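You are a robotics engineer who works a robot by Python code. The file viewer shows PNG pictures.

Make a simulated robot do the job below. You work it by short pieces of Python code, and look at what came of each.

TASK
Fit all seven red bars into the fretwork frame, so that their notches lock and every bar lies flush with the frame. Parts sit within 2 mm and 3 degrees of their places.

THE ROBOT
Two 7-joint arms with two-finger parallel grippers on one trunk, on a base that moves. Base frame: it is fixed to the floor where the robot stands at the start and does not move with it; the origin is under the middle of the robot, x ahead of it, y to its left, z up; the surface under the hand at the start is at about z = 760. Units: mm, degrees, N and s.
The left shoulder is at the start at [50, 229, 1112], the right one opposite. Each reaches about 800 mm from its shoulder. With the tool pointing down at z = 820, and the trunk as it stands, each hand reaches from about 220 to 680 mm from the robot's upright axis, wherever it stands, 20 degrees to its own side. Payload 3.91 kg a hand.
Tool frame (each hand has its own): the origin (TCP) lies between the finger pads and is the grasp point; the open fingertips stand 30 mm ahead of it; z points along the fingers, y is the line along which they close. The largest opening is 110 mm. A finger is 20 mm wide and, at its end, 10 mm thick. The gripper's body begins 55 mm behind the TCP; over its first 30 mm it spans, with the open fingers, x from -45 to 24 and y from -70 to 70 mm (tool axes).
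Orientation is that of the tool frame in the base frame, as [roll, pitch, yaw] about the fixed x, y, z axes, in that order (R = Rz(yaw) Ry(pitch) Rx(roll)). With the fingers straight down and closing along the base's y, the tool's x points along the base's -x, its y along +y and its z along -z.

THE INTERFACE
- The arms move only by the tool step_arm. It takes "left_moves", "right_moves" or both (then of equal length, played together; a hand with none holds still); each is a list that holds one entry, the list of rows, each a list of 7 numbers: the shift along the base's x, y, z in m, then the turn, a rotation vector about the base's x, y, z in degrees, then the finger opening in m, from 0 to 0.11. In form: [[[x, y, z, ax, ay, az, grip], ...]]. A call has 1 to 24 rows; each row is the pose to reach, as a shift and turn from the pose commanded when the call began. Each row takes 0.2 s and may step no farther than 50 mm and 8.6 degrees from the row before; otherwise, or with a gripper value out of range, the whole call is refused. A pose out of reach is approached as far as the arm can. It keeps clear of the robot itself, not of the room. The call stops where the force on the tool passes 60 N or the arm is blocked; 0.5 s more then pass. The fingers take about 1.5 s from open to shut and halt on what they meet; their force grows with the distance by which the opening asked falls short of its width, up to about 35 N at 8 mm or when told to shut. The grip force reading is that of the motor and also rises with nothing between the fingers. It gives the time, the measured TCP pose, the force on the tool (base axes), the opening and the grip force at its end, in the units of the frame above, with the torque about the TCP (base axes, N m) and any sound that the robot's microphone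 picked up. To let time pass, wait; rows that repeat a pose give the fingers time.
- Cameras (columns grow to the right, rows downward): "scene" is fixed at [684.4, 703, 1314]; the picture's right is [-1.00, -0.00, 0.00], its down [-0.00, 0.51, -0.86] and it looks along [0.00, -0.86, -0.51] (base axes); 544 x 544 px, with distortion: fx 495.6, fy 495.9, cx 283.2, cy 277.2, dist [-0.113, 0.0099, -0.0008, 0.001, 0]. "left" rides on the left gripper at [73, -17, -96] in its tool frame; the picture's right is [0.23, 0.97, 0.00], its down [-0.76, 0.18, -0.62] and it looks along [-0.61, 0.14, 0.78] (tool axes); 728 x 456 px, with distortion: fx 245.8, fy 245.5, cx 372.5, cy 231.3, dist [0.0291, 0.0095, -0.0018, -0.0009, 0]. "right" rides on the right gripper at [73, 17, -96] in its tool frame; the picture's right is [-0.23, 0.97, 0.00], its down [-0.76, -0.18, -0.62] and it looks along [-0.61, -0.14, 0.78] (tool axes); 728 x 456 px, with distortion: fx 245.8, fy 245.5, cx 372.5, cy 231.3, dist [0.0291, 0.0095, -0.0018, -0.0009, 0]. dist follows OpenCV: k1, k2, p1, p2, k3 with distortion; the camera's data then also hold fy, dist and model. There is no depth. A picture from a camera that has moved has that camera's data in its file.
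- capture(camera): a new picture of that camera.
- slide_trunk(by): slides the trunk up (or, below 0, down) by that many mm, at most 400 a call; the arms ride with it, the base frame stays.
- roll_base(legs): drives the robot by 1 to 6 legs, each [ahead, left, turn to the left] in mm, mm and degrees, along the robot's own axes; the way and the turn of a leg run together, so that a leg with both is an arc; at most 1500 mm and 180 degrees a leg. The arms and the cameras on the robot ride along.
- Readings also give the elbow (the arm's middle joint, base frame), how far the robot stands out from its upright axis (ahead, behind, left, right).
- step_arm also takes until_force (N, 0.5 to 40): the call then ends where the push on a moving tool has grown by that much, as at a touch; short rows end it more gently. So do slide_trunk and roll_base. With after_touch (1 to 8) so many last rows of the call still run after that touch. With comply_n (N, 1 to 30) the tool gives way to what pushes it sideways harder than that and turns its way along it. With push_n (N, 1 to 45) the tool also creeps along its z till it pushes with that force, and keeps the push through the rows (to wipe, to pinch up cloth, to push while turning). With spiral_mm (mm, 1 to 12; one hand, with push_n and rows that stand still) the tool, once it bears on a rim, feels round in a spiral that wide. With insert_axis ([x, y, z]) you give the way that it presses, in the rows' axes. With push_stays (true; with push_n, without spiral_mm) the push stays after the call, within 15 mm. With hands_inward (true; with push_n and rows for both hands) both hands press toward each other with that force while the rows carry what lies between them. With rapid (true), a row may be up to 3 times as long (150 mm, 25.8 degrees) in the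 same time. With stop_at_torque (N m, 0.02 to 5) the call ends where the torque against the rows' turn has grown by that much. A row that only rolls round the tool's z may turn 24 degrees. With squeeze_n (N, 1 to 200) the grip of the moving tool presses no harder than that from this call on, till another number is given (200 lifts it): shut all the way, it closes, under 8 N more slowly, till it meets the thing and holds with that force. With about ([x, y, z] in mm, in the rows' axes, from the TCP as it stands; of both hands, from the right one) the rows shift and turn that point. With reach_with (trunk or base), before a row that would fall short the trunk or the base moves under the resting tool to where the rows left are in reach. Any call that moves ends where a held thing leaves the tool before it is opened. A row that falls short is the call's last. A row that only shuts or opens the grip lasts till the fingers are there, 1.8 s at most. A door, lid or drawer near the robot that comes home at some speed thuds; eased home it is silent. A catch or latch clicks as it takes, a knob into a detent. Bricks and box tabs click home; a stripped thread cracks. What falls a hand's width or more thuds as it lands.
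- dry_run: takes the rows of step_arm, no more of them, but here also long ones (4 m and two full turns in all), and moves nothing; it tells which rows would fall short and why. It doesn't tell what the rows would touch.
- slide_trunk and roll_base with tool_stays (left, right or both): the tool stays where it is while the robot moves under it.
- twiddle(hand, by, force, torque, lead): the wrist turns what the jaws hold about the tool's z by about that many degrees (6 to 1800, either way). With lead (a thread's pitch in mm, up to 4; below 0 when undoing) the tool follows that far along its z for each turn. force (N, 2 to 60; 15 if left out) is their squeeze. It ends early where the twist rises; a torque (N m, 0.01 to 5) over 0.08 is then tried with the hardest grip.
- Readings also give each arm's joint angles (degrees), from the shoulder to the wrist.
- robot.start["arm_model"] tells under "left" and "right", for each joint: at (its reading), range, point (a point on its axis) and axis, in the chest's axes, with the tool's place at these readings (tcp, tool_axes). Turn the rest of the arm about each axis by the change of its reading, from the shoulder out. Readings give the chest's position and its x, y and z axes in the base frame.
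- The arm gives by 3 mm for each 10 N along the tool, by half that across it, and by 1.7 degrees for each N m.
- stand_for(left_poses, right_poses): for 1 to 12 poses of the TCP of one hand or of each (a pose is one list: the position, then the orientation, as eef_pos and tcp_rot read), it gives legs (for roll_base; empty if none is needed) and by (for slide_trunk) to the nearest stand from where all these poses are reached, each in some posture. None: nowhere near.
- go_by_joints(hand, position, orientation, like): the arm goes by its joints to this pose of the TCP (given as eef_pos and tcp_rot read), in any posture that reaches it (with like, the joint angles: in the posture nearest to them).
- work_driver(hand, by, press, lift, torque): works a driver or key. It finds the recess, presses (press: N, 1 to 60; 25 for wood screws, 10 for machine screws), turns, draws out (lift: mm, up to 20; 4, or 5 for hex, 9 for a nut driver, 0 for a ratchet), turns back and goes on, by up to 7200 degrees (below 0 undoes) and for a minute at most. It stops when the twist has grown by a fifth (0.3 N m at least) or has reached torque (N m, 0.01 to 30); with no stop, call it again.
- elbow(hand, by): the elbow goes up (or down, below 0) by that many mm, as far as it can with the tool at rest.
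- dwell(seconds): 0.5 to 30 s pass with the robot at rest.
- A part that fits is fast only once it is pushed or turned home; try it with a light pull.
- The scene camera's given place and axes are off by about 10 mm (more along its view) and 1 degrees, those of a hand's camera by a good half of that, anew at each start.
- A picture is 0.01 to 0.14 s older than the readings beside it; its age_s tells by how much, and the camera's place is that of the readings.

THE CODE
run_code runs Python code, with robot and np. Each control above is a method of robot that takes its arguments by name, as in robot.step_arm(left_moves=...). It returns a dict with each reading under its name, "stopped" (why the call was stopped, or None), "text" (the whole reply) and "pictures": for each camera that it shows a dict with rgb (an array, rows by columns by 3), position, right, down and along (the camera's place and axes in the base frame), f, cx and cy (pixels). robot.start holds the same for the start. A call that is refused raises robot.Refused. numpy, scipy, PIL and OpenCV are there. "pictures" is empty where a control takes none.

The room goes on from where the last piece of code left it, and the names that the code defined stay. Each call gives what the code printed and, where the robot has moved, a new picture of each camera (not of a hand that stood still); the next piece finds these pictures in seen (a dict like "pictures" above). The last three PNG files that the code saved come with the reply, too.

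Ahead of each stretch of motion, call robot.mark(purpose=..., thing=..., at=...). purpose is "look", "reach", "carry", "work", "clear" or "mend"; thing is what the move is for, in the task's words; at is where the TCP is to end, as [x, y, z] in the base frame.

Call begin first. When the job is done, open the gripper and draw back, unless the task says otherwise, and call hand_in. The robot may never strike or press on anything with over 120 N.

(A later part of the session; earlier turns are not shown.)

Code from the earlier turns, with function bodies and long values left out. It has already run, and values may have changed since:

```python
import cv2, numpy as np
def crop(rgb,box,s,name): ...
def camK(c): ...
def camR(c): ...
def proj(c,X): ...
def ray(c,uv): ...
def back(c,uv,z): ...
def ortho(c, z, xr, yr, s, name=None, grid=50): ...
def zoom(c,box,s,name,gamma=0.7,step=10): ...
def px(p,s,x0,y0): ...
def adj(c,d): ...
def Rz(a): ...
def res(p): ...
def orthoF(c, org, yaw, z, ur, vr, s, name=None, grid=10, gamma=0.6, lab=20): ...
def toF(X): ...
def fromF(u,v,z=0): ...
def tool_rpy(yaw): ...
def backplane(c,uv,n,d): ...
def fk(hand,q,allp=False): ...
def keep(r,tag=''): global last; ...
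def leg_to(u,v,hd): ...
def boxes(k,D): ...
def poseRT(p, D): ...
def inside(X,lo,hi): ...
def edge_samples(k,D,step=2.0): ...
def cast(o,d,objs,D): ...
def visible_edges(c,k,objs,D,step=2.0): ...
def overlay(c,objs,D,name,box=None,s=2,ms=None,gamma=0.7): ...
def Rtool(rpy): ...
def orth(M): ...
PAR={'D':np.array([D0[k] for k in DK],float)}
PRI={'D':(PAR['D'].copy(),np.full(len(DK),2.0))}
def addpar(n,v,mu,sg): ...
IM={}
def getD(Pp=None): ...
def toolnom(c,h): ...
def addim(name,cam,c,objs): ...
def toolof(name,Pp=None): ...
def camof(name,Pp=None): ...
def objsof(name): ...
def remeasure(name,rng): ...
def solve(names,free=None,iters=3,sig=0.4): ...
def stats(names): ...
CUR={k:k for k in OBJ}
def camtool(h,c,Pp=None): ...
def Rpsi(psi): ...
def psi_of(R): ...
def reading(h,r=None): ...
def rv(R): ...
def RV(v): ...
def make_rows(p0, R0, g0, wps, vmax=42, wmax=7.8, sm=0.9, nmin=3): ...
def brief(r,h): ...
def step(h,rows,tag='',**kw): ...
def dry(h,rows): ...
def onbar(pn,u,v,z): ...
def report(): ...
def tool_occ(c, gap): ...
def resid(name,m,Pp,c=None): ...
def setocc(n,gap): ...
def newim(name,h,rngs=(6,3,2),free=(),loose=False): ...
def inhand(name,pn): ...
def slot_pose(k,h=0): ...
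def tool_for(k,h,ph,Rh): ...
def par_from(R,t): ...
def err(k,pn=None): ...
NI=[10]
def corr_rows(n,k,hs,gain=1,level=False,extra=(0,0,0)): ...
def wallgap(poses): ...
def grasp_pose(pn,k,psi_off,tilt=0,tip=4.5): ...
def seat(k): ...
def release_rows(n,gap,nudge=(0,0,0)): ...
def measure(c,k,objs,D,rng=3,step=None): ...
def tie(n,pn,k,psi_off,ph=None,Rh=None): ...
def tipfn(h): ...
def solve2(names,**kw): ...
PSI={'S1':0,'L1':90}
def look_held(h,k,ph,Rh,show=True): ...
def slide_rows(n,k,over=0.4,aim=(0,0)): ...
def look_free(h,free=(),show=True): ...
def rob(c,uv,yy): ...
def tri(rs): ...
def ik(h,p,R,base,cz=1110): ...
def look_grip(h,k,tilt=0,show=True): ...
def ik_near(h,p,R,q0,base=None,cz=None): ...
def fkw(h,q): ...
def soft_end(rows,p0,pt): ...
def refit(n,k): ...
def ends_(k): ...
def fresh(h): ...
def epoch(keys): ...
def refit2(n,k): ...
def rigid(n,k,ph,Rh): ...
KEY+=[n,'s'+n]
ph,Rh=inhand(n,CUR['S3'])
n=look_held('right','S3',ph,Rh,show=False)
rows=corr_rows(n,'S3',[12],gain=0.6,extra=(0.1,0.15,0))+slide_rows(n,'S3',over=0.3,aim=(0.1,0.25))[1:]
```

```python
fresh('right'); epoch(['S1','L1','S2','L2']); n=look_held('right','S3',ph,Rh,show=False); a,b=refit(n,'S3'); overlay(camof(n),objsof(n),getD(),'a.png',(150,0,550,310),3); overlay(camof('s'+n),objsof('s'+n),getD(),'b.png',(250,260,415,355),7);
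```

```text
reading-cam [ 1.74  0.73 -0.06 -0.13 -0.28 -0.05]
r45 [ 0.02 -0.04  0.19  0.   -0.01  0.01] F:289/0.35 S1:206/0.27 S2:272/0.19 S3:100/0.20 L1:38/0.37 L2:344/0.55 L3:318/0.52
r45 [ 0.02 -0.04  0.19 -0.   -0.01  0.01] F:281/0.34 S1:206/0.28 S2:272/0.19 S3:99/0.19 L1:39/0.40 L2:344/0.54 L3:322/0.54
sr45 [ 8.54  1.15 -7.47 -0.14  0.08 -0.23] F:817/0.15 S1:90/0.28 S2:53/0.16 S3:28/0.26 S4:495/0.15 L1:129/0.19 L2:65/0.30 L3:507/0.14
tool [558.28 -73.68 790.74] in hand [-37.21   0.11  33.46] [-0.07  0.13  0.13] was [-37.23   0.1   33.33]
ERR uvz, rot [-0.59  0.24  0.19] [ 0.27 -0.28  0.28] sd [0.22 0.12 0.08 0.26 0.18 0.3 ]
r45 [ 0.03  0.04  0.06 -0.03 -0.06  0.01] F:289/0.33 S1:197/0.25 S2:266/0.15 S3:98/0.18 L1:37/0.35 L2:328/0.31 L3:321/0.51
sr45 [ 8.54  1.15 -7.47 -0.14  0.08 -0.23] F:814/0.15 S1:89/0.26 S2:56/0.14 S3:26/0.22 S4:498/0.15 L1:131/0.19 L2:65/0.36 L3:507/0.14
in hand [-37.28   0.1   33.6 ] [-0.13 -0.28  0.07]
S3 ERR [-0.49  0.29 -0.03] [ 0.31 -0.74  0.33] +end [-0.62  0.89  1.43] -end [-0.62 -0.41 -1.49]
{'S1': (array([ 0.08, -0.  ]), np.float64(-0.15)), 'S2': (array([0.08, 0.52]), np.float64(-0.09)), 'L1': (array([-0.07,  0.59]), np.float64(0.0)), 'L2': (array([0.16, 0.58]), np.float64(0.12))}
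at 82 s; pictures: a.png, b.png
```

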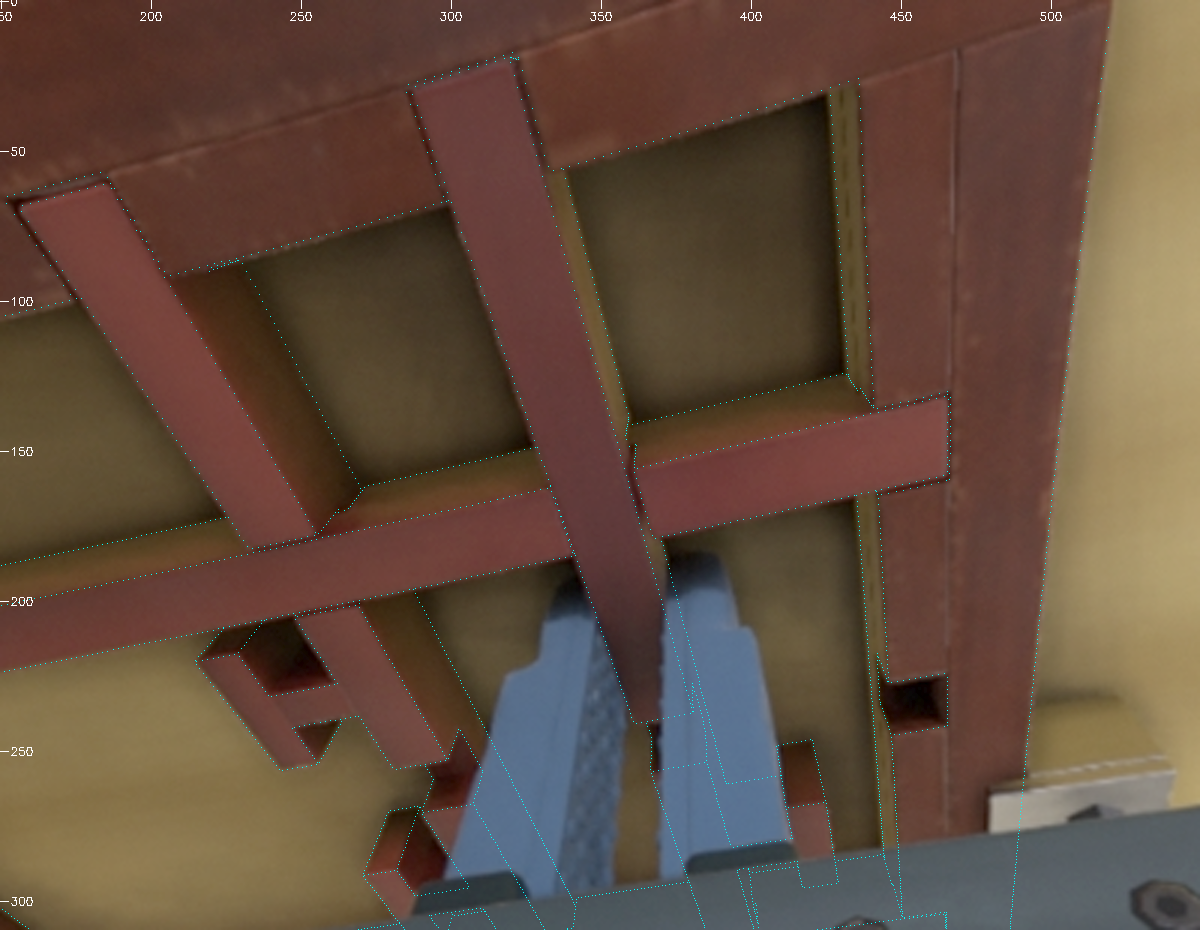

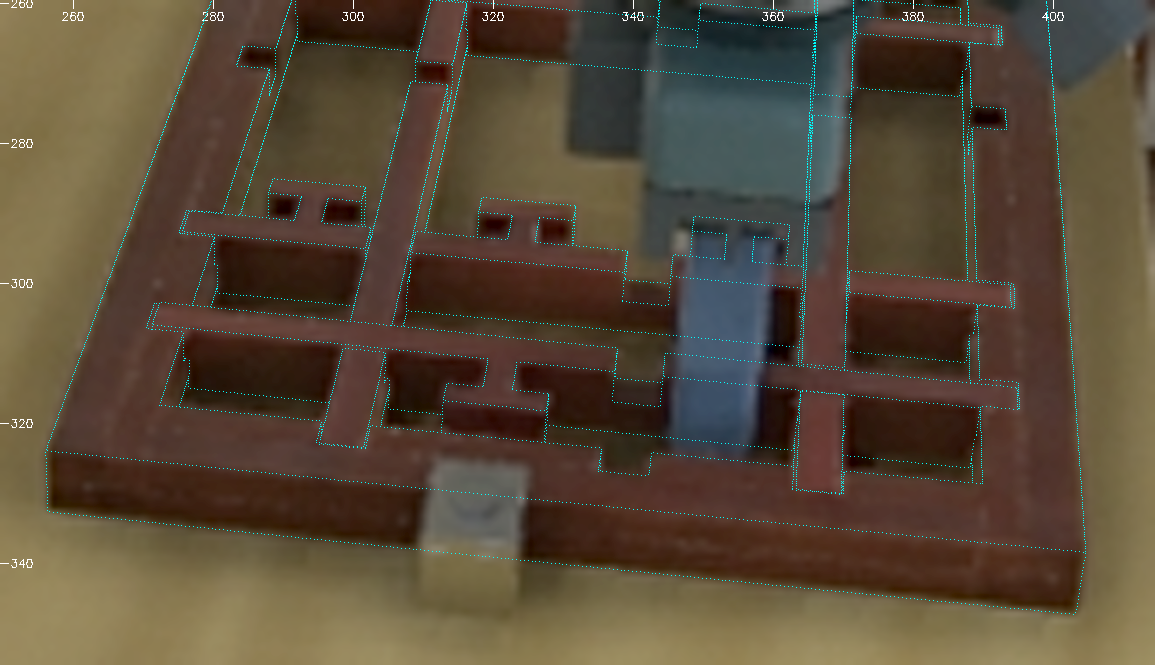

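```python
p0,R0=toolof(n); r1,d=release_rows(n,25,(0.2,-0.2,1.5))
park=onbar('F',20,-340,225)
rR,poses=make_rows(p0,R0,25,[(p0+[0,0,70],R0,25),(park,Rpsi(PAR['F'][2]),40)],sm=0.6)
pg,Rg=grasp_pose('L3','L3',90,0,5.5); pl,Rl=toolof('l30'); pl=pl+(reading('left')[0]-reading('left',IM['l30']['r'])[0])*0.5; print(pl,reading('left')[0],pg)
rL,_=make_rows(pl,Rl,35,[(pg,Rg,30)],nmin=len(rR))
dd=robot.dry_run(right_moves=[rR],left_moves=[rL])['text']; print(len(rR),dd)
if 'every row' in dd:
    robot.mark(purpose='clear',thing='red bar 5 (short, two notches down)',at=park.tolist())
    r=step('right',r1,'relS3'); epoch(['S1','L1','S2','L2','S3'])
    robot.mark(purpose='reach',thing='red bar 6 (long, three notches down)',at=pg.tolist())
    r=keep(robot.step_arm(left_moves=[rL],right_moves=[rR]),'toL3'); brief(r,'right'); brief(r,'left')
    if r['stopped'] is None and np.linalg.norm(reading('left')[0]-pg)<4.5 and np.linalg.norm(r['left_contact_force'])<4:
        r=step('left',[[0,0,0,0,0,0,0.0]],'gripL3')
```

```text
[827.64 100.24 903.55] [826.7 100.1 903.8] [828.69 100.21 792.88]
15 every row is in reach
t 82.4 stopped None | pos [559.6, -72.2, 789.9] rot [179.9, 0.6, 170.6] F [-0.5, -0.6, 0.6] M [0.02, 0.01, -0.02] gap 24.9 0.1 q [71.8, -4.7, -97.1, 92.3, -108.9, 85.6, -70.2] elb [589.4, -369.1, 1008.8] base [248.2, -192.7, 1.6] chest z 1108.9
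  > right joints allow a turn about the tool's z of: [260.0, -100.0]
  > stops so far: 1
t 85.9 stopped None | pos [539.3, -526.3, 980.1] rot [-179.9, 0.3, 170.2] F [-0.4, -1.0, -0.3] M [0.05, -0.02, -0.03] gap 38.8 0.0 q [84.5, 90.5, -69.6, 136.1, -79.5, 100.2, -122.1] elb [327.2, -729.5, 1114.4] base [248.2, -192.7, 1.6] chest z 1109.0
  > left joints allow a turn about the tool's z of: [200.0, -140.0]
  > right joints allow a turn about the tool's z of: [290.0, -50.0]
  > stops so far: 1
t 85.9 stopped None | pos [829.0, 99.1, 792.7] rot [179.9, 0.0, 8.0] F [0.7, -0.1, 0.1] M [0.01, -0.02, 0.0] gap 31.8 0.1 q [81.4, 32.4, -99.5, 56.4, -88.1, 74.2, 30.7] elb [555.7, 191.6, 1064.1] base [248.2, -192.7, 1.6] chest z 1109.0
  > left joints allow a turn about the tool's z of: [200.0, -140.0]
  > right joints allow a turn about the tool's z of: [290.0, -50.0]
  > stops so far: 1
t 86.6 stopped None | pos [829.0, 98.5, 794.6] rot [179.9, 0.0, 8.0] F [0.2, -0.7, -0.1] M [0.0, 0.0, 0.01] gap 11.2 34.5 q [81.5, 32.5, -99.5, 56.4, -88.1, 74.3, 30.7] elb [554.7, 191.8, 1064.4] base [248.2, -192.7, 1.6] chest z 1109.0
  > left joints allow a turn about the tool's z of: [200.0, -140.0]
  > stops so far: 1
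at 87 s; pictures: scene, right, left
```

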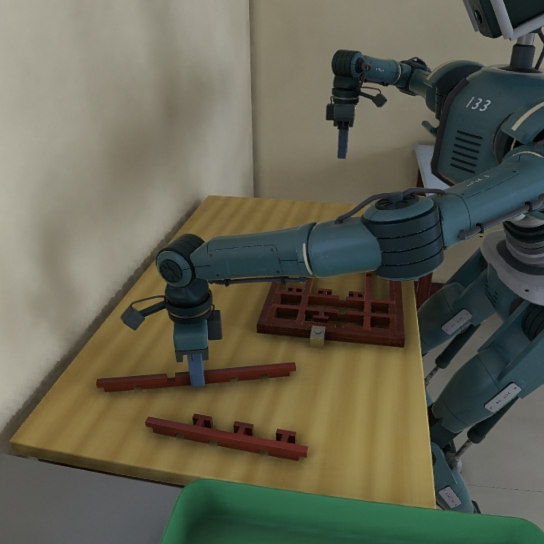

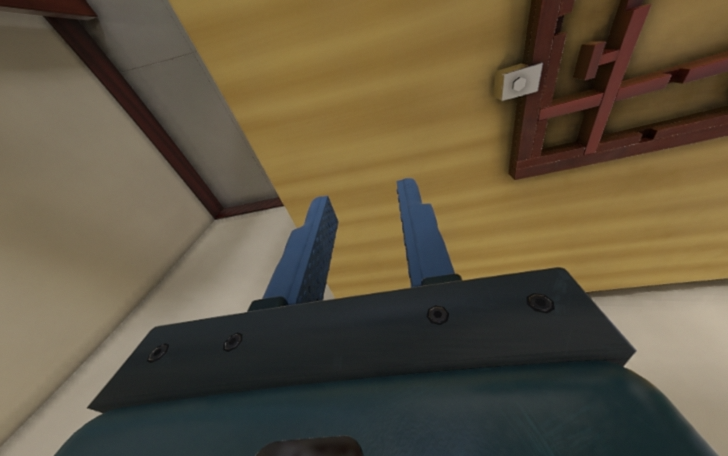

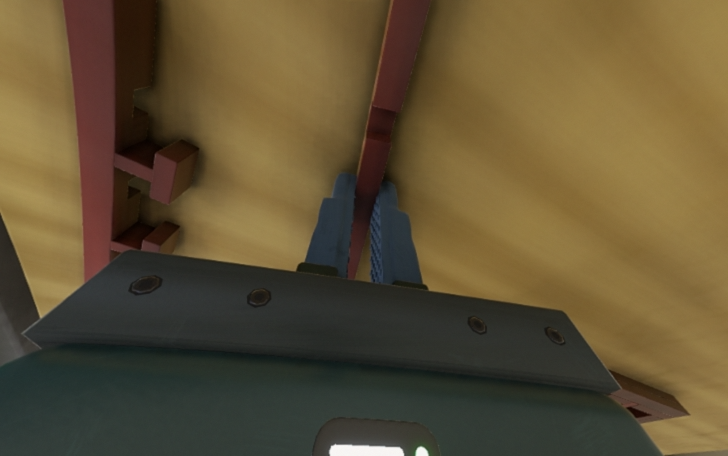

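```python
n,ph,Rh=look_grip('left','L3',show=False); KEY+=[n,'s'+n]
p0,R0=toolof(n); pt,Rt=tool_for('L3',25,ph,Rh)
rows,poses=make_rows(p0,R0,0,[(p0+[0,0,58],R0,0),(pt+[0,0,32],Rt,0),(pt+[0,0,3],Rt,0)],vmax=35,sm=0.55); rows=soft_end(rows,p0,pt); print(len(rows),pt,rows[-1])
d=robot.dry_run(left_moves=[rows])['text']; print(d)
if 'every row' in d:
    robot.mark(purpose='carry',thing='red bar 6 (long, three notches down)',at=tool_for('L3',0,ph,Rh)[0].tolist())
    r=step('left',rows,'carryL3')
```

```text
reading-cam [ 1.53 -0.91  0.99 -0.01  0.01  0.12]
l46 [ 1.37 -0.78  0.64  0.07 -0.1   0.05] F:118/0.12 S4:478/0.30 L3:59/0.23
l46 [ 1.36 -0.75  0.62  0.07 -0.1   0.06] F:119/0.13 S4:474/0.30 L3:44/0.20
sl46 [ 8.54  1.15 -7.47 -0.14  0.08 -0.23] F:521/0.16 S1:123/0.18 S3:39/0.31 S4:495/0.16 L1:62/0.20 L2:164/0.44 L3:460/0.14
tool [828.83  98.65 794.23] in hand [ 0.02  0.01 36.86] [ 0.   -0.13 -0.07]
20 [ 561.79 -183.72  819.23] [-0.26704895056699013, -0.28237518623439967, 0.025000965663033413, 0.01102967755678602, -0.039985436892369844, -107.74097027247456, 0.0]
every row is in reach
t 90.9 stopped None | pos [560.2, -182.6, 818.2] rot [179.8, -0.3, -99.4] F [0.1, -0.4, -0.3] M [0.02, 0.02, 0.03] gap 11.2 35.1 q [86.3, 15.5, -105.1, 115.1, -100.0, 76.7, 0.1] elb [594.1, 106.6, 1078.5] base [248.2, -192.7, 1.6] chest z 1103.0
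  > left joints allow a turn about the tool's z of: [170.0, -190.0]
  > stops so far: 1
at 91 s; pictures: scene, left
```

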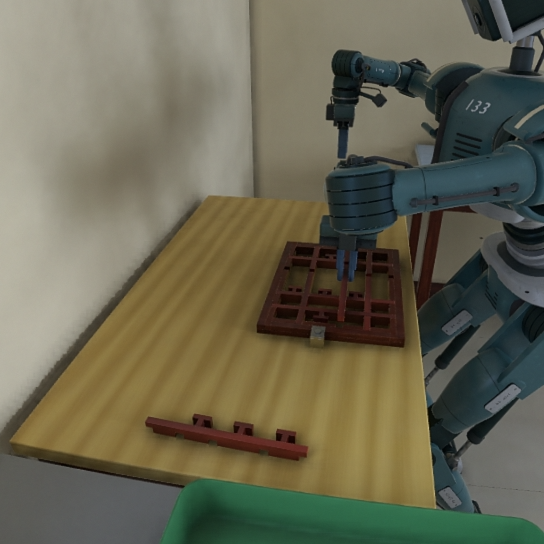

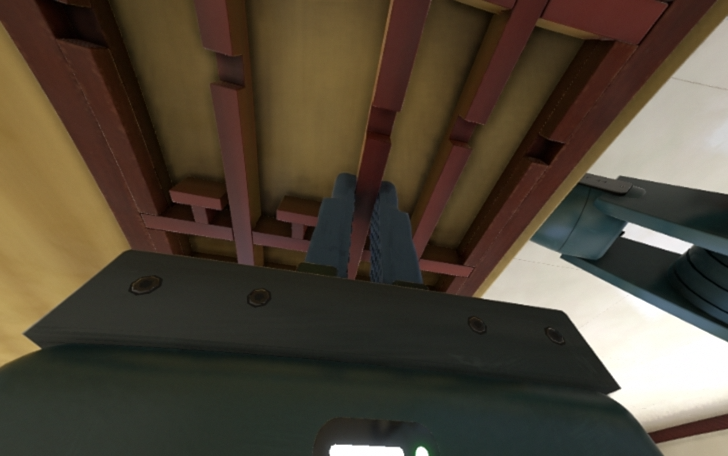

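```python
n=look_held('left','L3',ph,Rh,show=False); refit2(n,'L3'); overlay(camof(n),objsof(n),getD(),'a.png',(0,0,728,340),2); overlay(camof('s'+n),objsof('s'+n),getD(),'b.png',(250,225,415,355),7);
```

```text
reading-cam [-0.99 -0.07  0.39  0.13 -0.02  0.23]
l47 [ 0.26  0.18 -0.    0.07  0.05 -0.35] F:388/0.74 S1:277/0.99 S2:26/2.38 L1:260/1.02 L2:188/1.04 L3:214/0.25
l47 [-0.12 -1.06  0.33  0.07  0.01  0.02] F:382/0.28 S1:282/0.42 S2:17/4.20 L1:289/0.50 L2:183/0.77 L3:102/0.20
sl47 [ 8.54  1.15 -7.47 -0.14  0.08 -0.23] F:855/0.16 S1:99/0.24 S2:73/0.12 S3:28/0.32 S4:497/0.13 L1:137/0.17 L2:205/0.42 L3:133/0.41
tool [ 561.08 -183.59  818.14] in hand [ 0.19  0.12 36.68] [ 0.16 -0.05 -0.18] was [ 0.02  0.01 36.86]
ERR uvz, rot [-0.97 -0.31 24.09] [-0.31  0.06  0.31] sd [0.07 0.16 0.05 0.26 0.28 0.18]
l47 [-0.01 -1.45  0.5   0.06  0.06  0.12] F:415/0.15 S1:286/0.24 S2:73/0.26 S3:3/0.23 L1:292/0.25 L2:203/0.37 L3:104/0.20
sl47 [ 8.54  1.15 -7.47 -0.14  0.08 -0.23] F:852/0.16 S1:90/0.21 S2:74/0.18 S3:20/0.36 S4:497/0.13 L1:137/0.33 L2:200/0.43 L3:130/0.35
in hand [ 0.17  0.12 36.67] [ 0.17 -0.08 -0.18]
L3 ERR [-0.83 -0.68 24.27] [-0.3   0.1   0.41] +end [-1.91 -0.63 23.46] -end [ 0.3  -0.63 25.07]
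{'S1': (array([ 0.31, -0.01]), np.float64(-0.11)), 'S2': (array([0.04, 0.72]), np.float64(0.19)), 'S3': (array([-0.41,  0.06]), np.float64(0.03)), 'L1': (array([0.22, 0.15]), np.float64(-0.07)), 'L2': (array([0.17, 0.48]), np.float64(0.07))}
at 91 s; pictures: a.png, b.png
```

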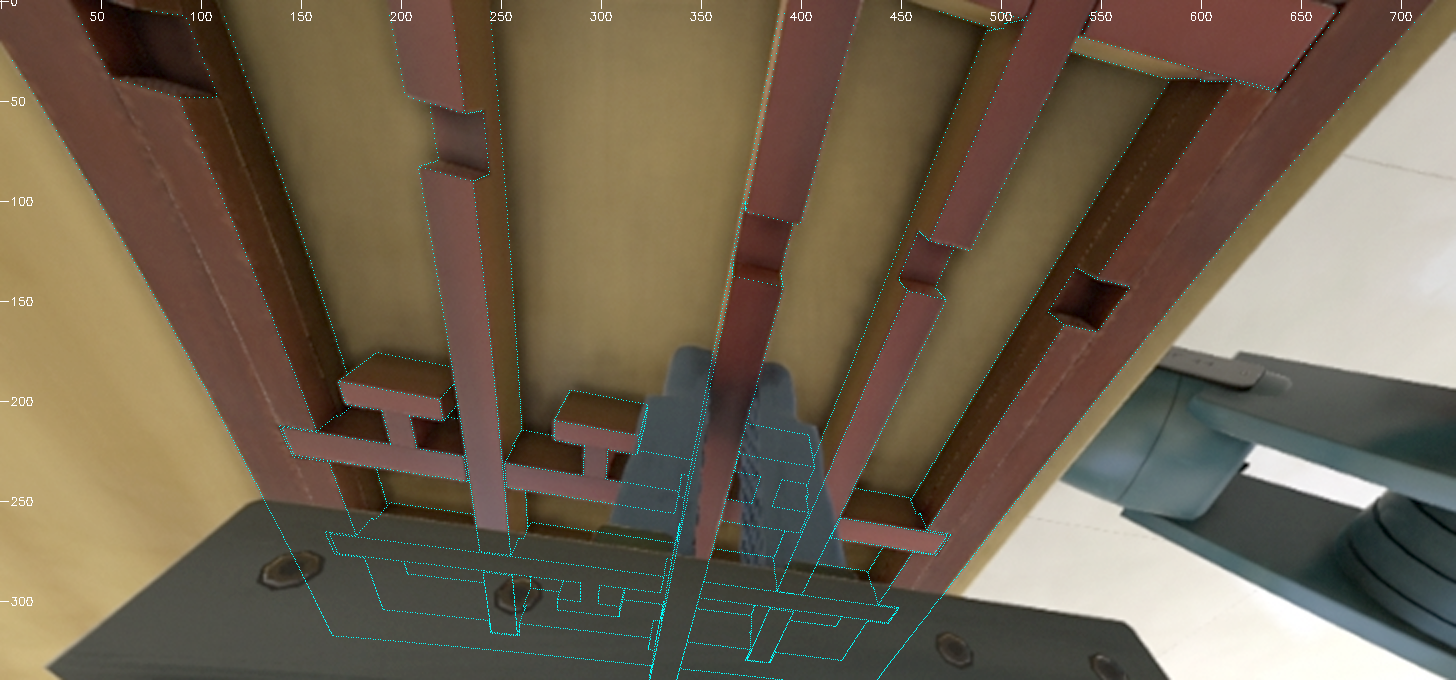

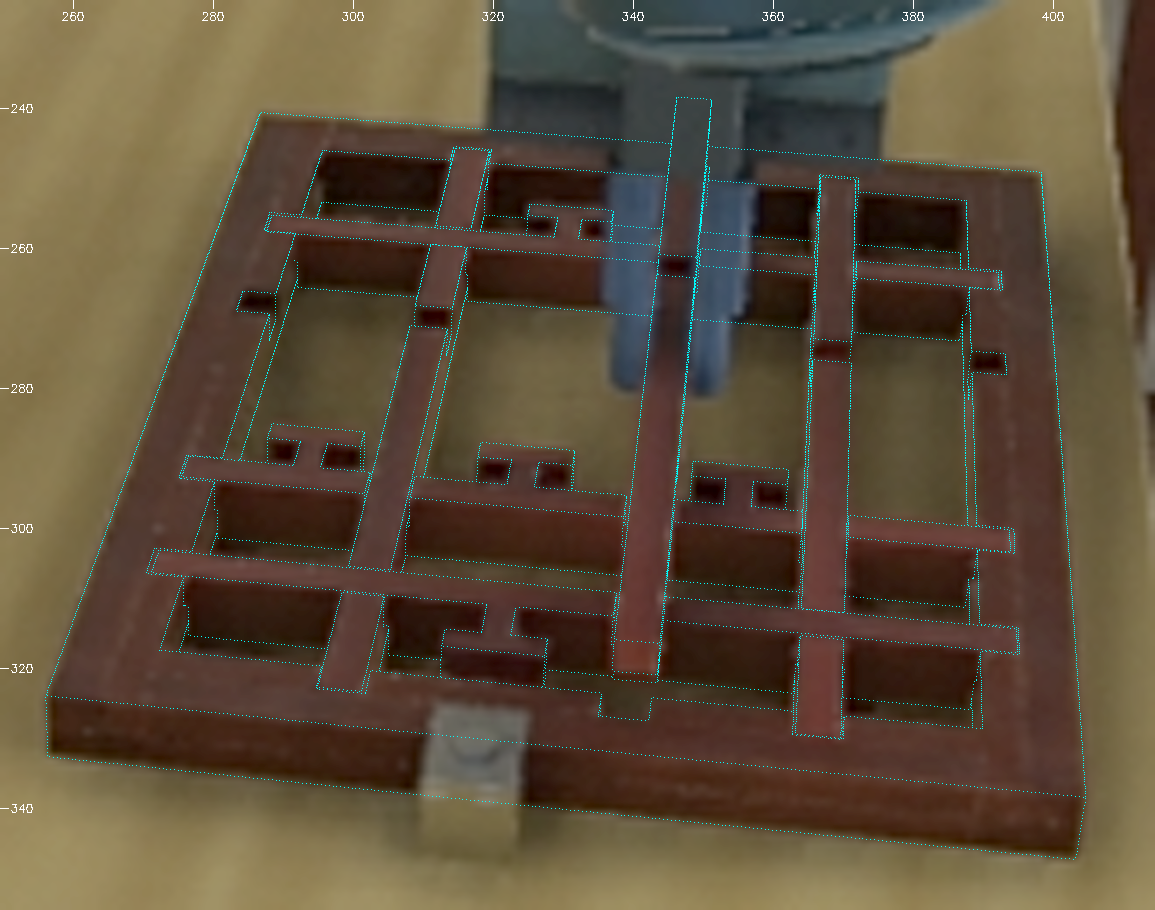

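```python
KEY+=[n,'s'+n]; ph,Rh=inhand(n,CUR['L3'])
rows=corr_rows(n,'L3',[23,21,17,14,13],gain=1,extra=(0.05,0.25,0.1)); print(np.array(rows[-1])*[1e3,1e3,1e3,1,1,1,1])
r=step('left',rows,'lowL3',until_force=5)
```

```text
[  1.02   0.77 -11.27  -0.    -0.    -0.31   0.  ]
t 92.3 stopped None | pos [563.5, -182.7, 806.3] rot [-179.9, -0.3, -99.8] F [-0.6, -1.4, 0.7] M [-0.22, 0.03, -0.03] gap 11.2 34.8 q [85.2, 15.4, -106.3, 114.1, -101.7, 75.7, -0.5] elb [590.2, 106.5, 1072.6] base [248.2, -192.8, 1.6] chest z 1103.0
  > left joints allow a turn about the tool's z of: [170.0, -190.0]
  > stops so far: 1
at 92 s; pictures: scene, left
```

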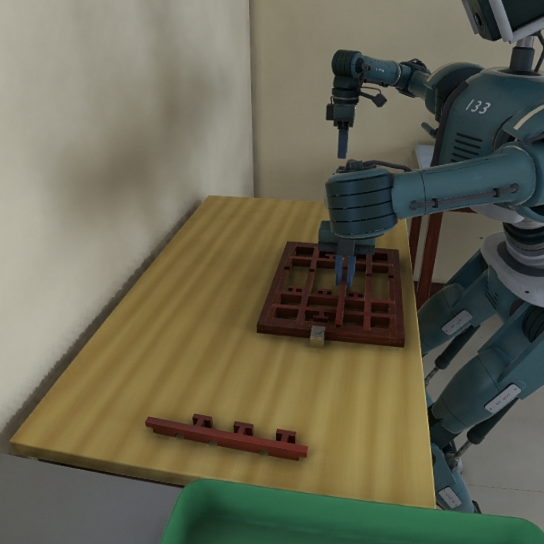

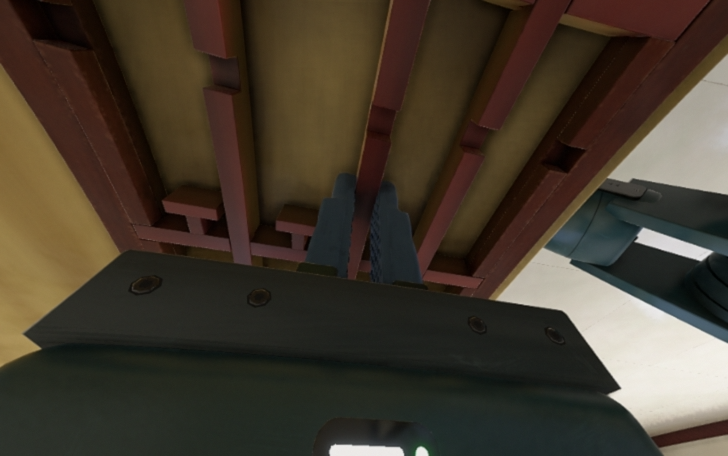

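```python
fresh('left'); epoch(['S1','L1','S2','L2','S3']); n=look_held('left','L3',ph,Rh,show=False); refit2(n,'L3');
```

```text
reading-cam [ 0.43 -0.4  -0.87  0.02 -0.01  0.1 ]
l48 [ 0.6  -1.3  -0.51 -0.01  0.07  0.09] F:376/0.15 S1:249/0.27 S2:66/0.49 L1:234/0.23 L2:223/0.28 L3:170/0.51
l48 [ 0.59 -1.3  -0.51 -0.01  0.07  0.09] F:374/0.15 S1:251/0.27 S2:66/0.49 L1:234/0.22 L2:222/0.28 L3:65/0.75
sl48 [ 8.54  1.15 -7.47 -0.14  0.08 -0.23] F:824/0.16 S1:76/0.24 S2:70/0.15 S3:19/0.37 S4:497/0.14 L1:137/0.25 L2:184/0.42 L3:74/0.27
tool [ 563.67 -183.6   806.66] in hand [ 0.39  0.09 36.64] [ 0.04 -0.42 -0.17] was [ 0.17  0.12 36.67]
ERR uvz, rot [ 1.78 -0.07 12.64] [ 0.09 -0.07  0.11] sd [0.09 0.17 0.05 0.28 0.3  0.24]
l48 [ 0.59 -1.3  -0.53  0.    0.07  0.09] F:373/0.15 S1:251/0.25 S2:68/0.36 L1:230/0.23 L2:224/0.34 L3:63/0.75
sl48 [ 8.54  1.15 -7.47 -0.14  0.08 -0.23] F:825/0.16 S1:75/0.24 S2:70/0.19 S3:18/0.39 S4:497/0.14 L1:137/0.23 L2:188/0.41 L3:72/0.27
in hand [ 0.39  0.09 36.65] [ 0.08 -0.42 -0.16]
L3 ERR [ 1.78 -0.05 12.62] [ 0.11 -0.11  0.09] +end [ 1.5  -0.07 12.92] -end [ 2.01 -0.07 12.33]
{'S1': (array([0.37, 0.08]), np.float64(-0.19)), 'S2': (array([0.09, 0.86]), np.float64(0.25)), 'S3': (array([-0.39, -0.03]), np.float64(0.01)), 'L1': (array([0.18, 0.16]), np.float64(-0.12)), 'L2': (array([0.19, 0.41]), np.float64(0.1))}
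at 92 s; pictures: none, as the robot has not moved
```

```python
a,b=refit(n,'L3'); overlay(camof(n),objsof(n),getD(),'a.png',(320,0,480,200),5); overlay(camof('s'+n),objsof('s'+n),getD(),'b.png',(310,245,380,340),10)
fresh('right'); NI[0]+=1; nr='r%d'%NI[0]; newim(nr,'right'); overlay(camof(nr),objsof(nr),getD(),'c.png',(490,0,728,150),5);
```

```text
l48 [ 0.58 -1.3  -0.53  0.    0.06  0.09] F:375/0.15 S1:250/0.24 S2:68/0.35 L1:229/0.23 L2:225/0.34 L3:59/0.66
sl48 [ 8.54  1.15 -7.47 -0.14  0.08 -0.23] F:830/0.16 S1:74/0.25 S2:70/0.20 S3:18/0.38 S4:496/0.14 L1:137/0.22 L2:188/0.41 L3:74/0.26
in hand [ 0.32  0.09 36.39] [ 0.15 -0.7  -0.16]
L3 ERR [ 1.77  0.02 12.88] [ 0.39 -0.18  0.1 ] +end [ 1.48 -0.05 13.93] -end [ 2.   -0.05 11.82]
{'S1': (array([0.37, 0.08]), np.float64(-0.18)), 'S2': (array([0.1 , 0.87]), np.float64(0.26)), 'S3': (array([-0.39, -0.03]), np.float64(0.01)), 'L1': (array([0.17, 0.16]), np.float64(-0.12)), 'L2': (array([0.19, 0.42]), np.float64(0.1))}
reading-cam [-1.31  0.31 -1.31  0.01 -0.03 -0.  ]
r49 [-0.88  0.54 -1.32  0.07  0.12  0.01] F:432/0.27 S2:336/0.37 L1:246/0.30 L3:74/0.68
at 92 s; pictures: a.png, b.png, c.png
```

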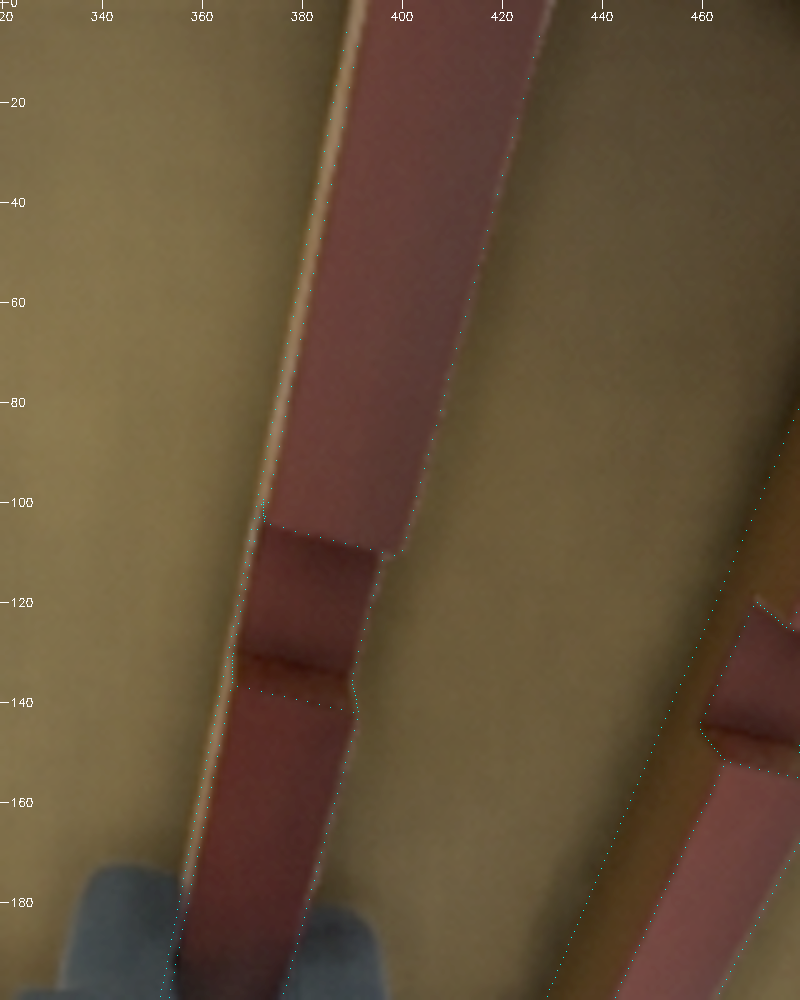

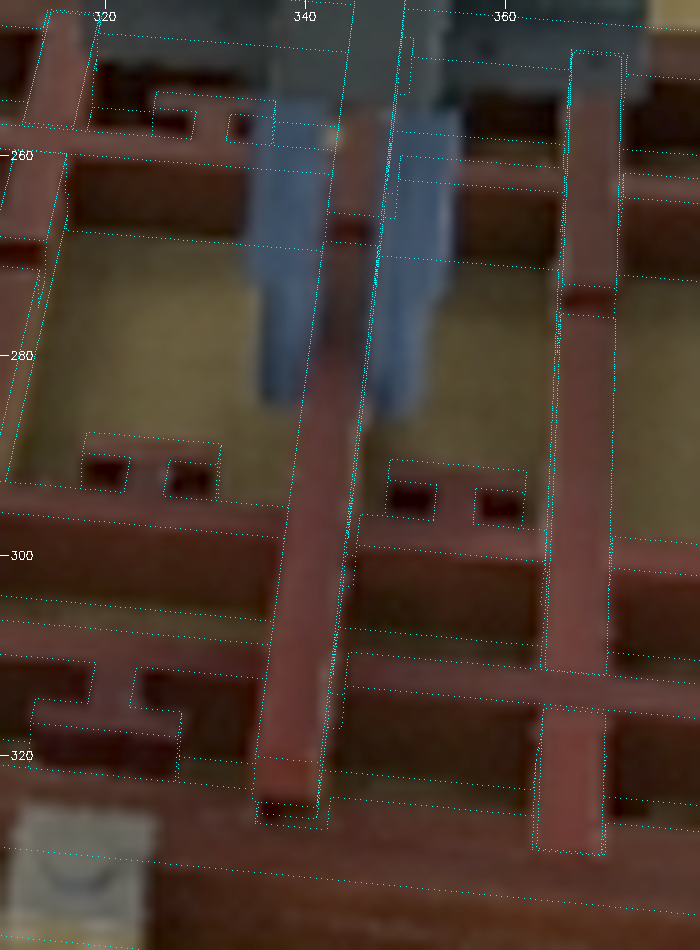

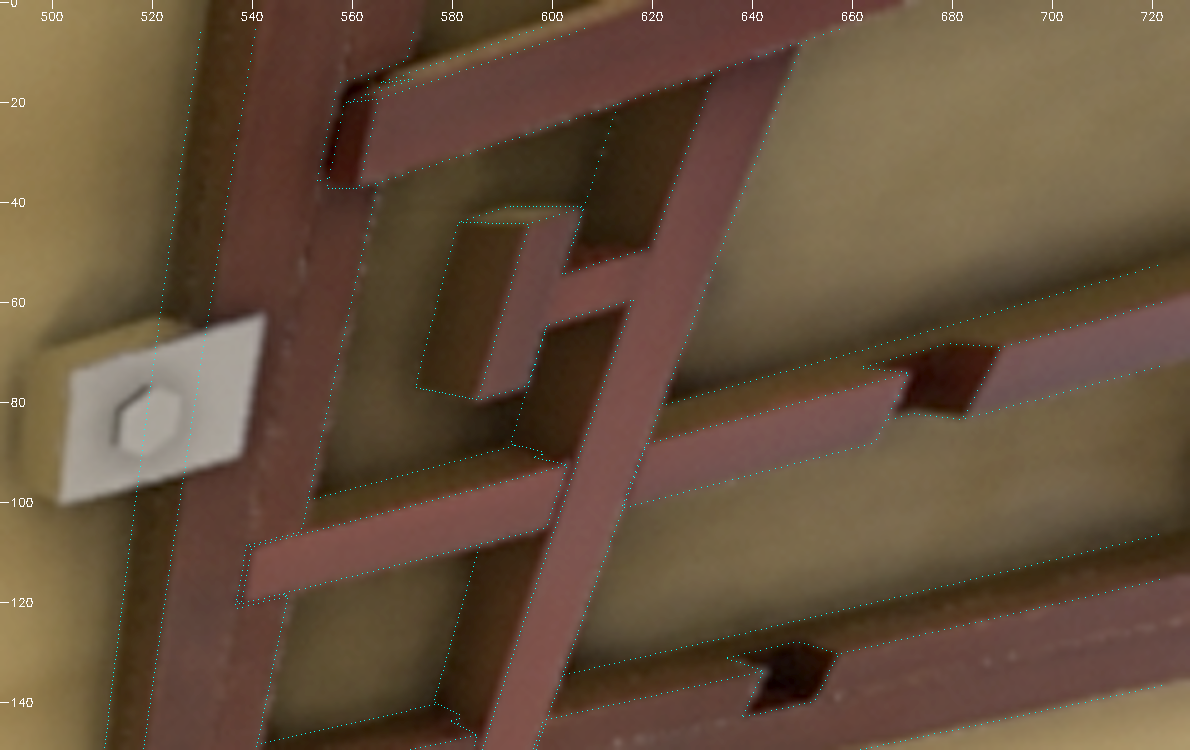

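```python
PAR[CUR['L3']][4]=0.8; PAR[CUR['L3']][5]=-0.1; PAR[CUR['L3']][3]=12.5
e,w=err('L3'); rows=[]
for u_,h_ in ((0.9,11.5),(0.1,10),(-0.3,9.0),(-0.3,8),(-0.1,6),(0,3),(0,0),(0,-2)): rows+=corr_rows(n,'L3',[h_],level=True,extra=(u_,0.1,0.03))
r=step('left',rows,'inL3',until_force=11)
```

```text
t 94.5 stopped stopped in row 8 (left hand): the force on the tool changed by as much as was asked; the commanded pose now lies on the row's line, as far along as the tool got | pos [561.0, -182.7, 798.0] rot [-180.0, -0.7, -99.8] F [0.4, -5.2, -0.5] M [-0.01, -0.04, -0.04] gap 11.2 34.6 q [84.2, 15.7, -106.9, 114.1, -103.0, 74.9, -0.5] elb [589.6, 108.1, 1068.9] base [248.2, -192.8, 1.6] chest z 1102.9
  > left joints allow a turn about the tool's z of: [170.0, -190.0]
  > stops so far: 1
  > stopped in row 8 (left hand): the force on the tool changed by as much as was asked; the commanded pose now lies on the row's line, as far along as the tool got
at 94 s; pictures: scene, left
```

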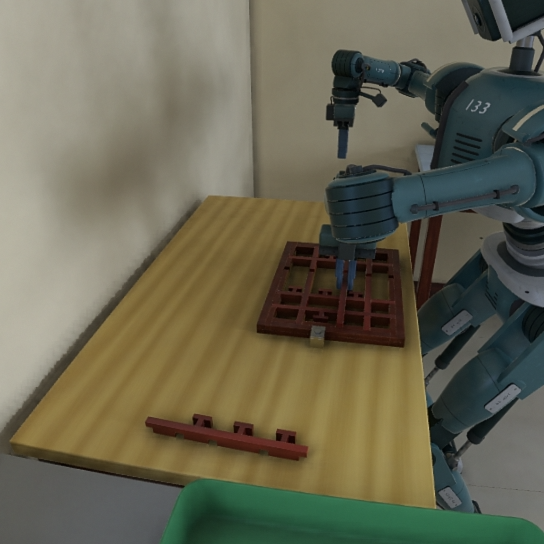

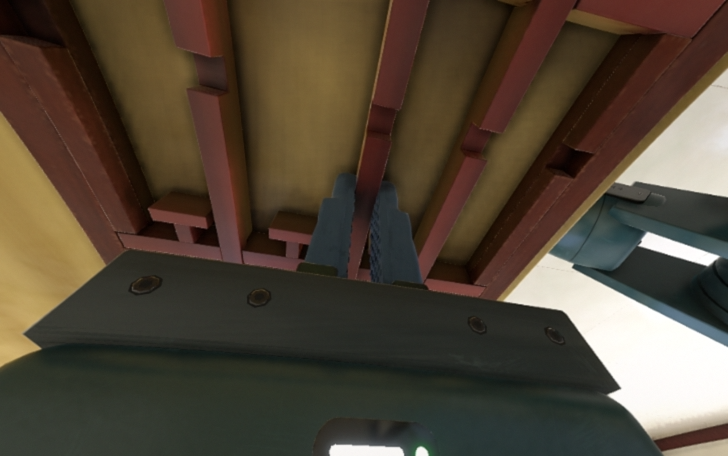

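```python
def look3(k,ph,Rh,placed):
    fresh('left'); fresh('right'); epoch(placed); n=look_held('left',k,ph,Rh,show=False); nr='r'+n; newim(nr,'right'); names=[n,'s'+n,nr]; pn=CUR[k]
    for i in range(3):
        a,b=inhand(n,pn); tie(n,pn,k,PSI[k],ph,b); PRI[pn]=(PAR[pn].copy(),PRI[pn][1])
        for q in names: remeasure(q,2)
        solve2(names,free=[pn,IM[n]['pn'],IM[nr]['pn']]+[v for v in CUR.values() if v.endswith('p')])
    stats(names); a,b=inhand(n,pn); print('in hand',a,rv(b@Rpsi(PSI[k]))); ends_(k); print({q:(err(q)[0][:2],err(q)[1][2].round(2)) for q in CUR if CUR[q].endswith('p')})
    overlay(camof('s'+n),objsof('s'+n),getD(),'b.png',(250,235,415,350),7); overlay(camof(nr),objsof(nr),getD(),'c.png',(490,0,728,180),4)
    return n
n=look3('L3',ph,Rh,['S1','L1','S2','L2','S3'])
```

```text
reading-cam [-1.05 -1.33 -0.17  0.04 -0.01  0.15]
l50 [-0.18 -1.45  0.4  -0.05  0.08  0.06] F:356/0.23 S1:231/0.53 S2:68/0.28 L1:242/0.34 L2:255/0.37 L3:98/0.22
l50 [-0.18 -1.45  0.4  -0.05  0.08  0.06] F:358/0.23 S1:232/0.54 S2:69/0.28 L1:243/0.34 L2:255/0.37 L3:80/0.38
sl50 [ 8.54  1.15 -7.47 -0.14  0.08 -0.23] F:814/0.16 S1:66/0.36 S2:69/0.25 S3:30/0.32 S4:499/0.13 L1:136/0.21 L2:177/0.41 L3:78/0.45
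tool [ 561.87 -182.82  798.56] in hand [ 0.76  0.16 36.37] [ 0.22 -0.36 -0.3 ] was [ 0.17  0.12 36.67]
ERR uvz, rot [-0.26 -0.26  4.83] [-0.44 -0.16  0.16] sd [0.08 0.15 0.05 0.27 0.28 0.21]
reading-cam [-1.29  0.3  -1.3   0.01 -0.04  0.  ]
rl50 [-0.51  0.61 -1.64  0.08  0.09  0.06] F:431/0.28 S2:319/0.32 L1:231/0.31 L3:40/1.39
l50 [-0.24 -1.39  0.43 -0.05  0.06  0.12] F:354/0.16 S1:227/0.29 S2:70/0.49 L1:252/0.27 L2:253/0.37 L3:87/0.53
sl50 [ 8.54  1.15 -7.47 -0.14  0.08 -0.23] F:826/0.16 S1:78/0.26 S2:71/0.20 S3:29/0.30 S4:500/0.13 L1:137/0.22 L2:174/0.40 L3:100/0.52
rl50 [-1.2   0.5  -1.52  0.04  0.02  0.  ] F:424/0.21 S2:310/0.19 L1:223/0.19 L3:42/0.48
in hand [ 0.12  0.1  36.23] [ 0.57 -1.83 -0.19]
L3 ERR [-0.25  0.44  5.  ] [ 1.04 -0.53  0.11] +end [-0.65  0.26  7.81] -end [-0.04  0.26  2.19]
{'S1': (array([-0.19,  0.38]), np.float64(-0.13)), 'S2': (array([-0.11,  0.55]), np.float64(0.09)), 'S3': (array([-0.18, -0.01]), np.float64(0.01)), 'L1': (array([0.18, 0.09]), np.float64(-0.12)), 'L2': (array([0.2, 0.4]), np.float64(0.14))}
at 94 s; pictures: b.png, c.png
```

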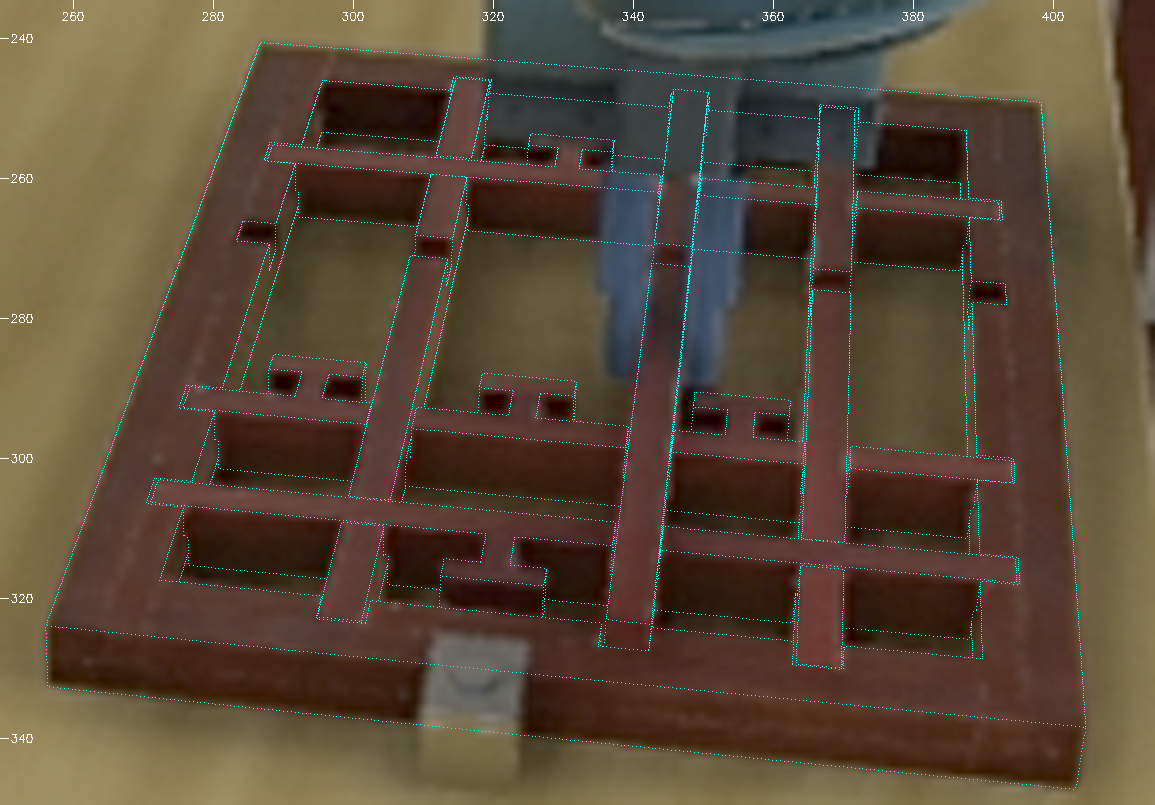

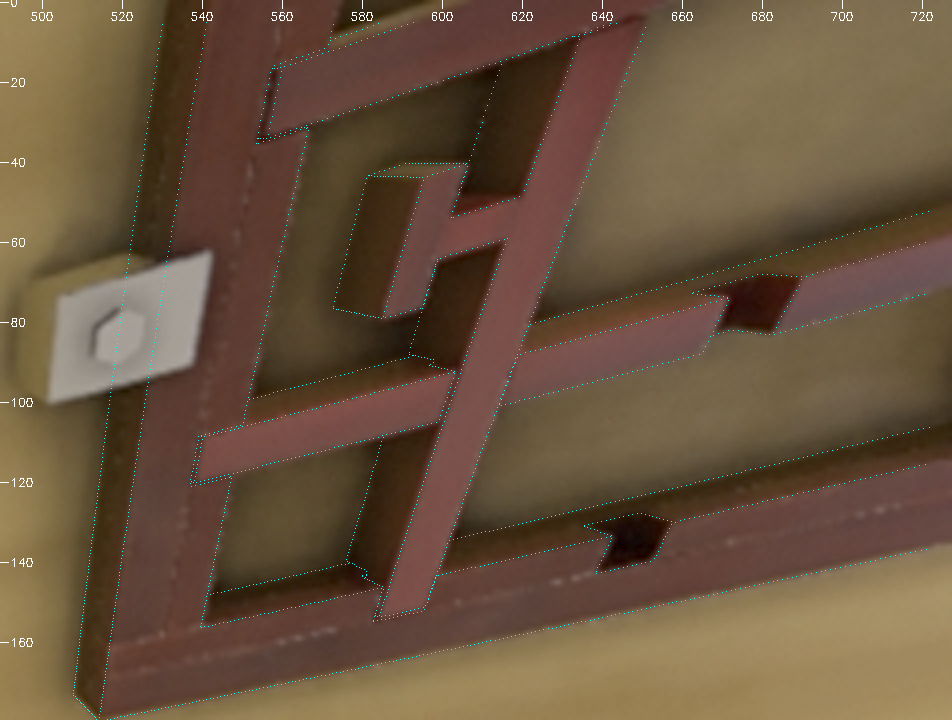

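```python
robot.mark(purpose='work',thing='red bar 6 (long, three notches down)',at=[562,-184,794])
rows=[]
for u_,h_,y_ in ((0.1,4.3,-0.05),(0.3,3.3,-0.18),(0.25,1.5,-0.15),(0.15,-0.5,-0.1),(0.15,-3,-0.1)): rows+=corr_rows(n,'L3',[h_],extra=(u_,-0.3,y_))
r=step('left',rows,'in2L3')
```

```text
t 95.7 stopped None | pos [563.0, -181.9, 793.1] rot [-179.9, -1.3, -100.2] F [-0.5, -1.1, 11.1] M [-0.15, 0.11, 0.1] gap 11.2 35.2 q [83.6, 16.0, -107.3, 113.8, -103.8, 74.1, -1.0] elb [589.5, 110.7, 1064.7] base [248.2, -192.7, 1.6] chest z 1103.1
  > left joints allow a turn about the tool's z of: [170.0, -190.0]
  > stops so far: 1
at 96 s; pictures: scene, left
```

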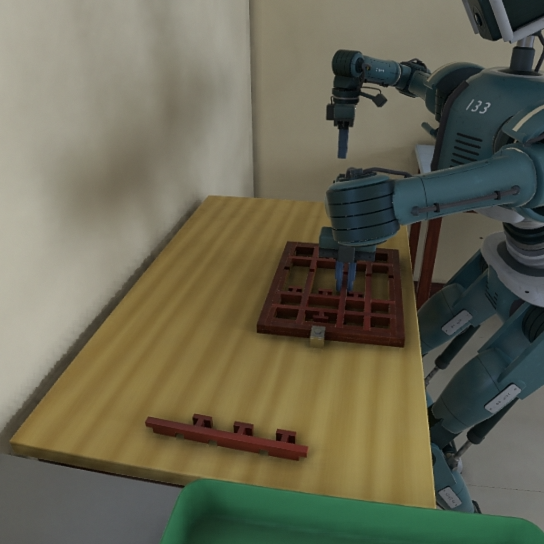

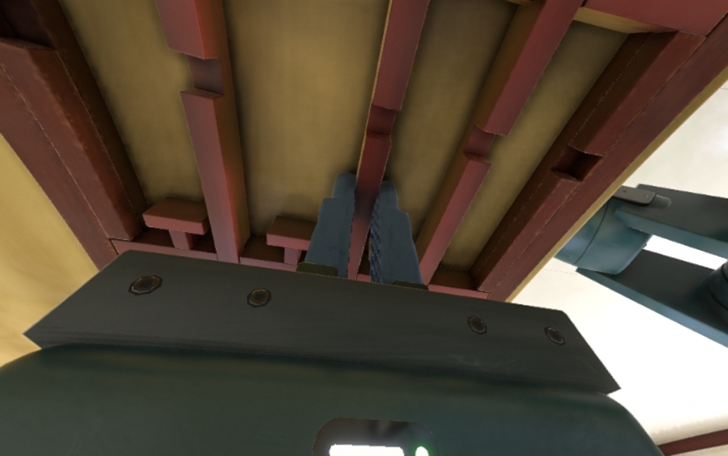

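```python
n=look3('L3',ph,Rh,['S1','L1','S2','L2','S3'])
```

```text
reading-cam [ 1.58  0.51  0.53  0.05 -0.01 -0.03]
l51 [ 0.59 -0.25  1.14  0.04  0.06  0.09] F:346/0.17 S1:216/0.28 S2:70/0.42 L1:251/0.32 L2:284/0.43 L3:101/0.24
l51 [ 0.59 -0.25  1.14  0.04  0.06  0.09] F:345/0.17 S1:219/0.28 S2:70/0.42 L1:251/0.33 L2:284/0.43 L3:121/0.48
sl51 [ 8.54  1.15 -7.47 -0.14  0.08 -0.23] F:830/0.16 S1:86/0.25 S2:70/0.19 S3:24/0.33 S4:501/0.14 L1:132/0.20 L2:169/0.40 L3:64/0.50
tool [ 562.02 -182.66  793.71] in hand [ 0.86  0.04 36.05] [ 0.24  0.26 -0.37] was [ 0.17  0.12 36.67]
ERR uvz, rot [ 0.04 -0.51  0.31] [-1.58 -0.27  0.04] sd [0.07 0.14 0.05 0.26 0.27 0.13]
reading-cam [-1.27  0.31 -1.26  0.   -0.1  -0.01]
rl51 [-0.94  0.54 -1.83  0.06  0.04  0.02] F:429/0.20 S2:324/0.20 L1:236/0.24 L3:42/1.45
l51 [ 0.57 -0.24  1.13  0.04  0.05  0.09] F:345/0.17 S1:216/0.28 S2:70/0.42 L1:251/0.33 L2:283/0.45 L3:109/0.55
sl51 [ 8.54  1.15 -7.47 -0.14  0.08 -0.23] F:836/0.16 S1:85/0.24 S2:70/0.18 S3:25/0.35 S4:502/0.14 L1:134/0.19 L2:171/0.40 L3:64/0.43
rl51 [-1.37  0.49 -1.45  0.04  0.02 -0.01] F:426/0.21 S2:319/0.19 L1:234/0.23 L3:28/0.27
in hand [ 0.39  0.02 36.13] [ 0.59 -0.69 -0.3 ]
L3 ERR [ 0.04 -0.04  0.22] [-0.63 -0.63 -0.03] +end [ 0.02  0.07 -1.5 ] -end [-0.15  0.07  1.93]
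{'S1': (array([-0.21,  0.38]), np.float64(-0.12)), 'S2': (array([-0.11,  0.54]), np.float64(0.08)), 'S3': (array([-0.23,  0.01]), np.float64(0.01)), 'L1': (array([0.16, 0.12]), np.float64(-0.13)), 'L2': (array([0.22, 0.4 ]), np.float64(0.12))}
at 96 s; pictures: b.png, c.png
```

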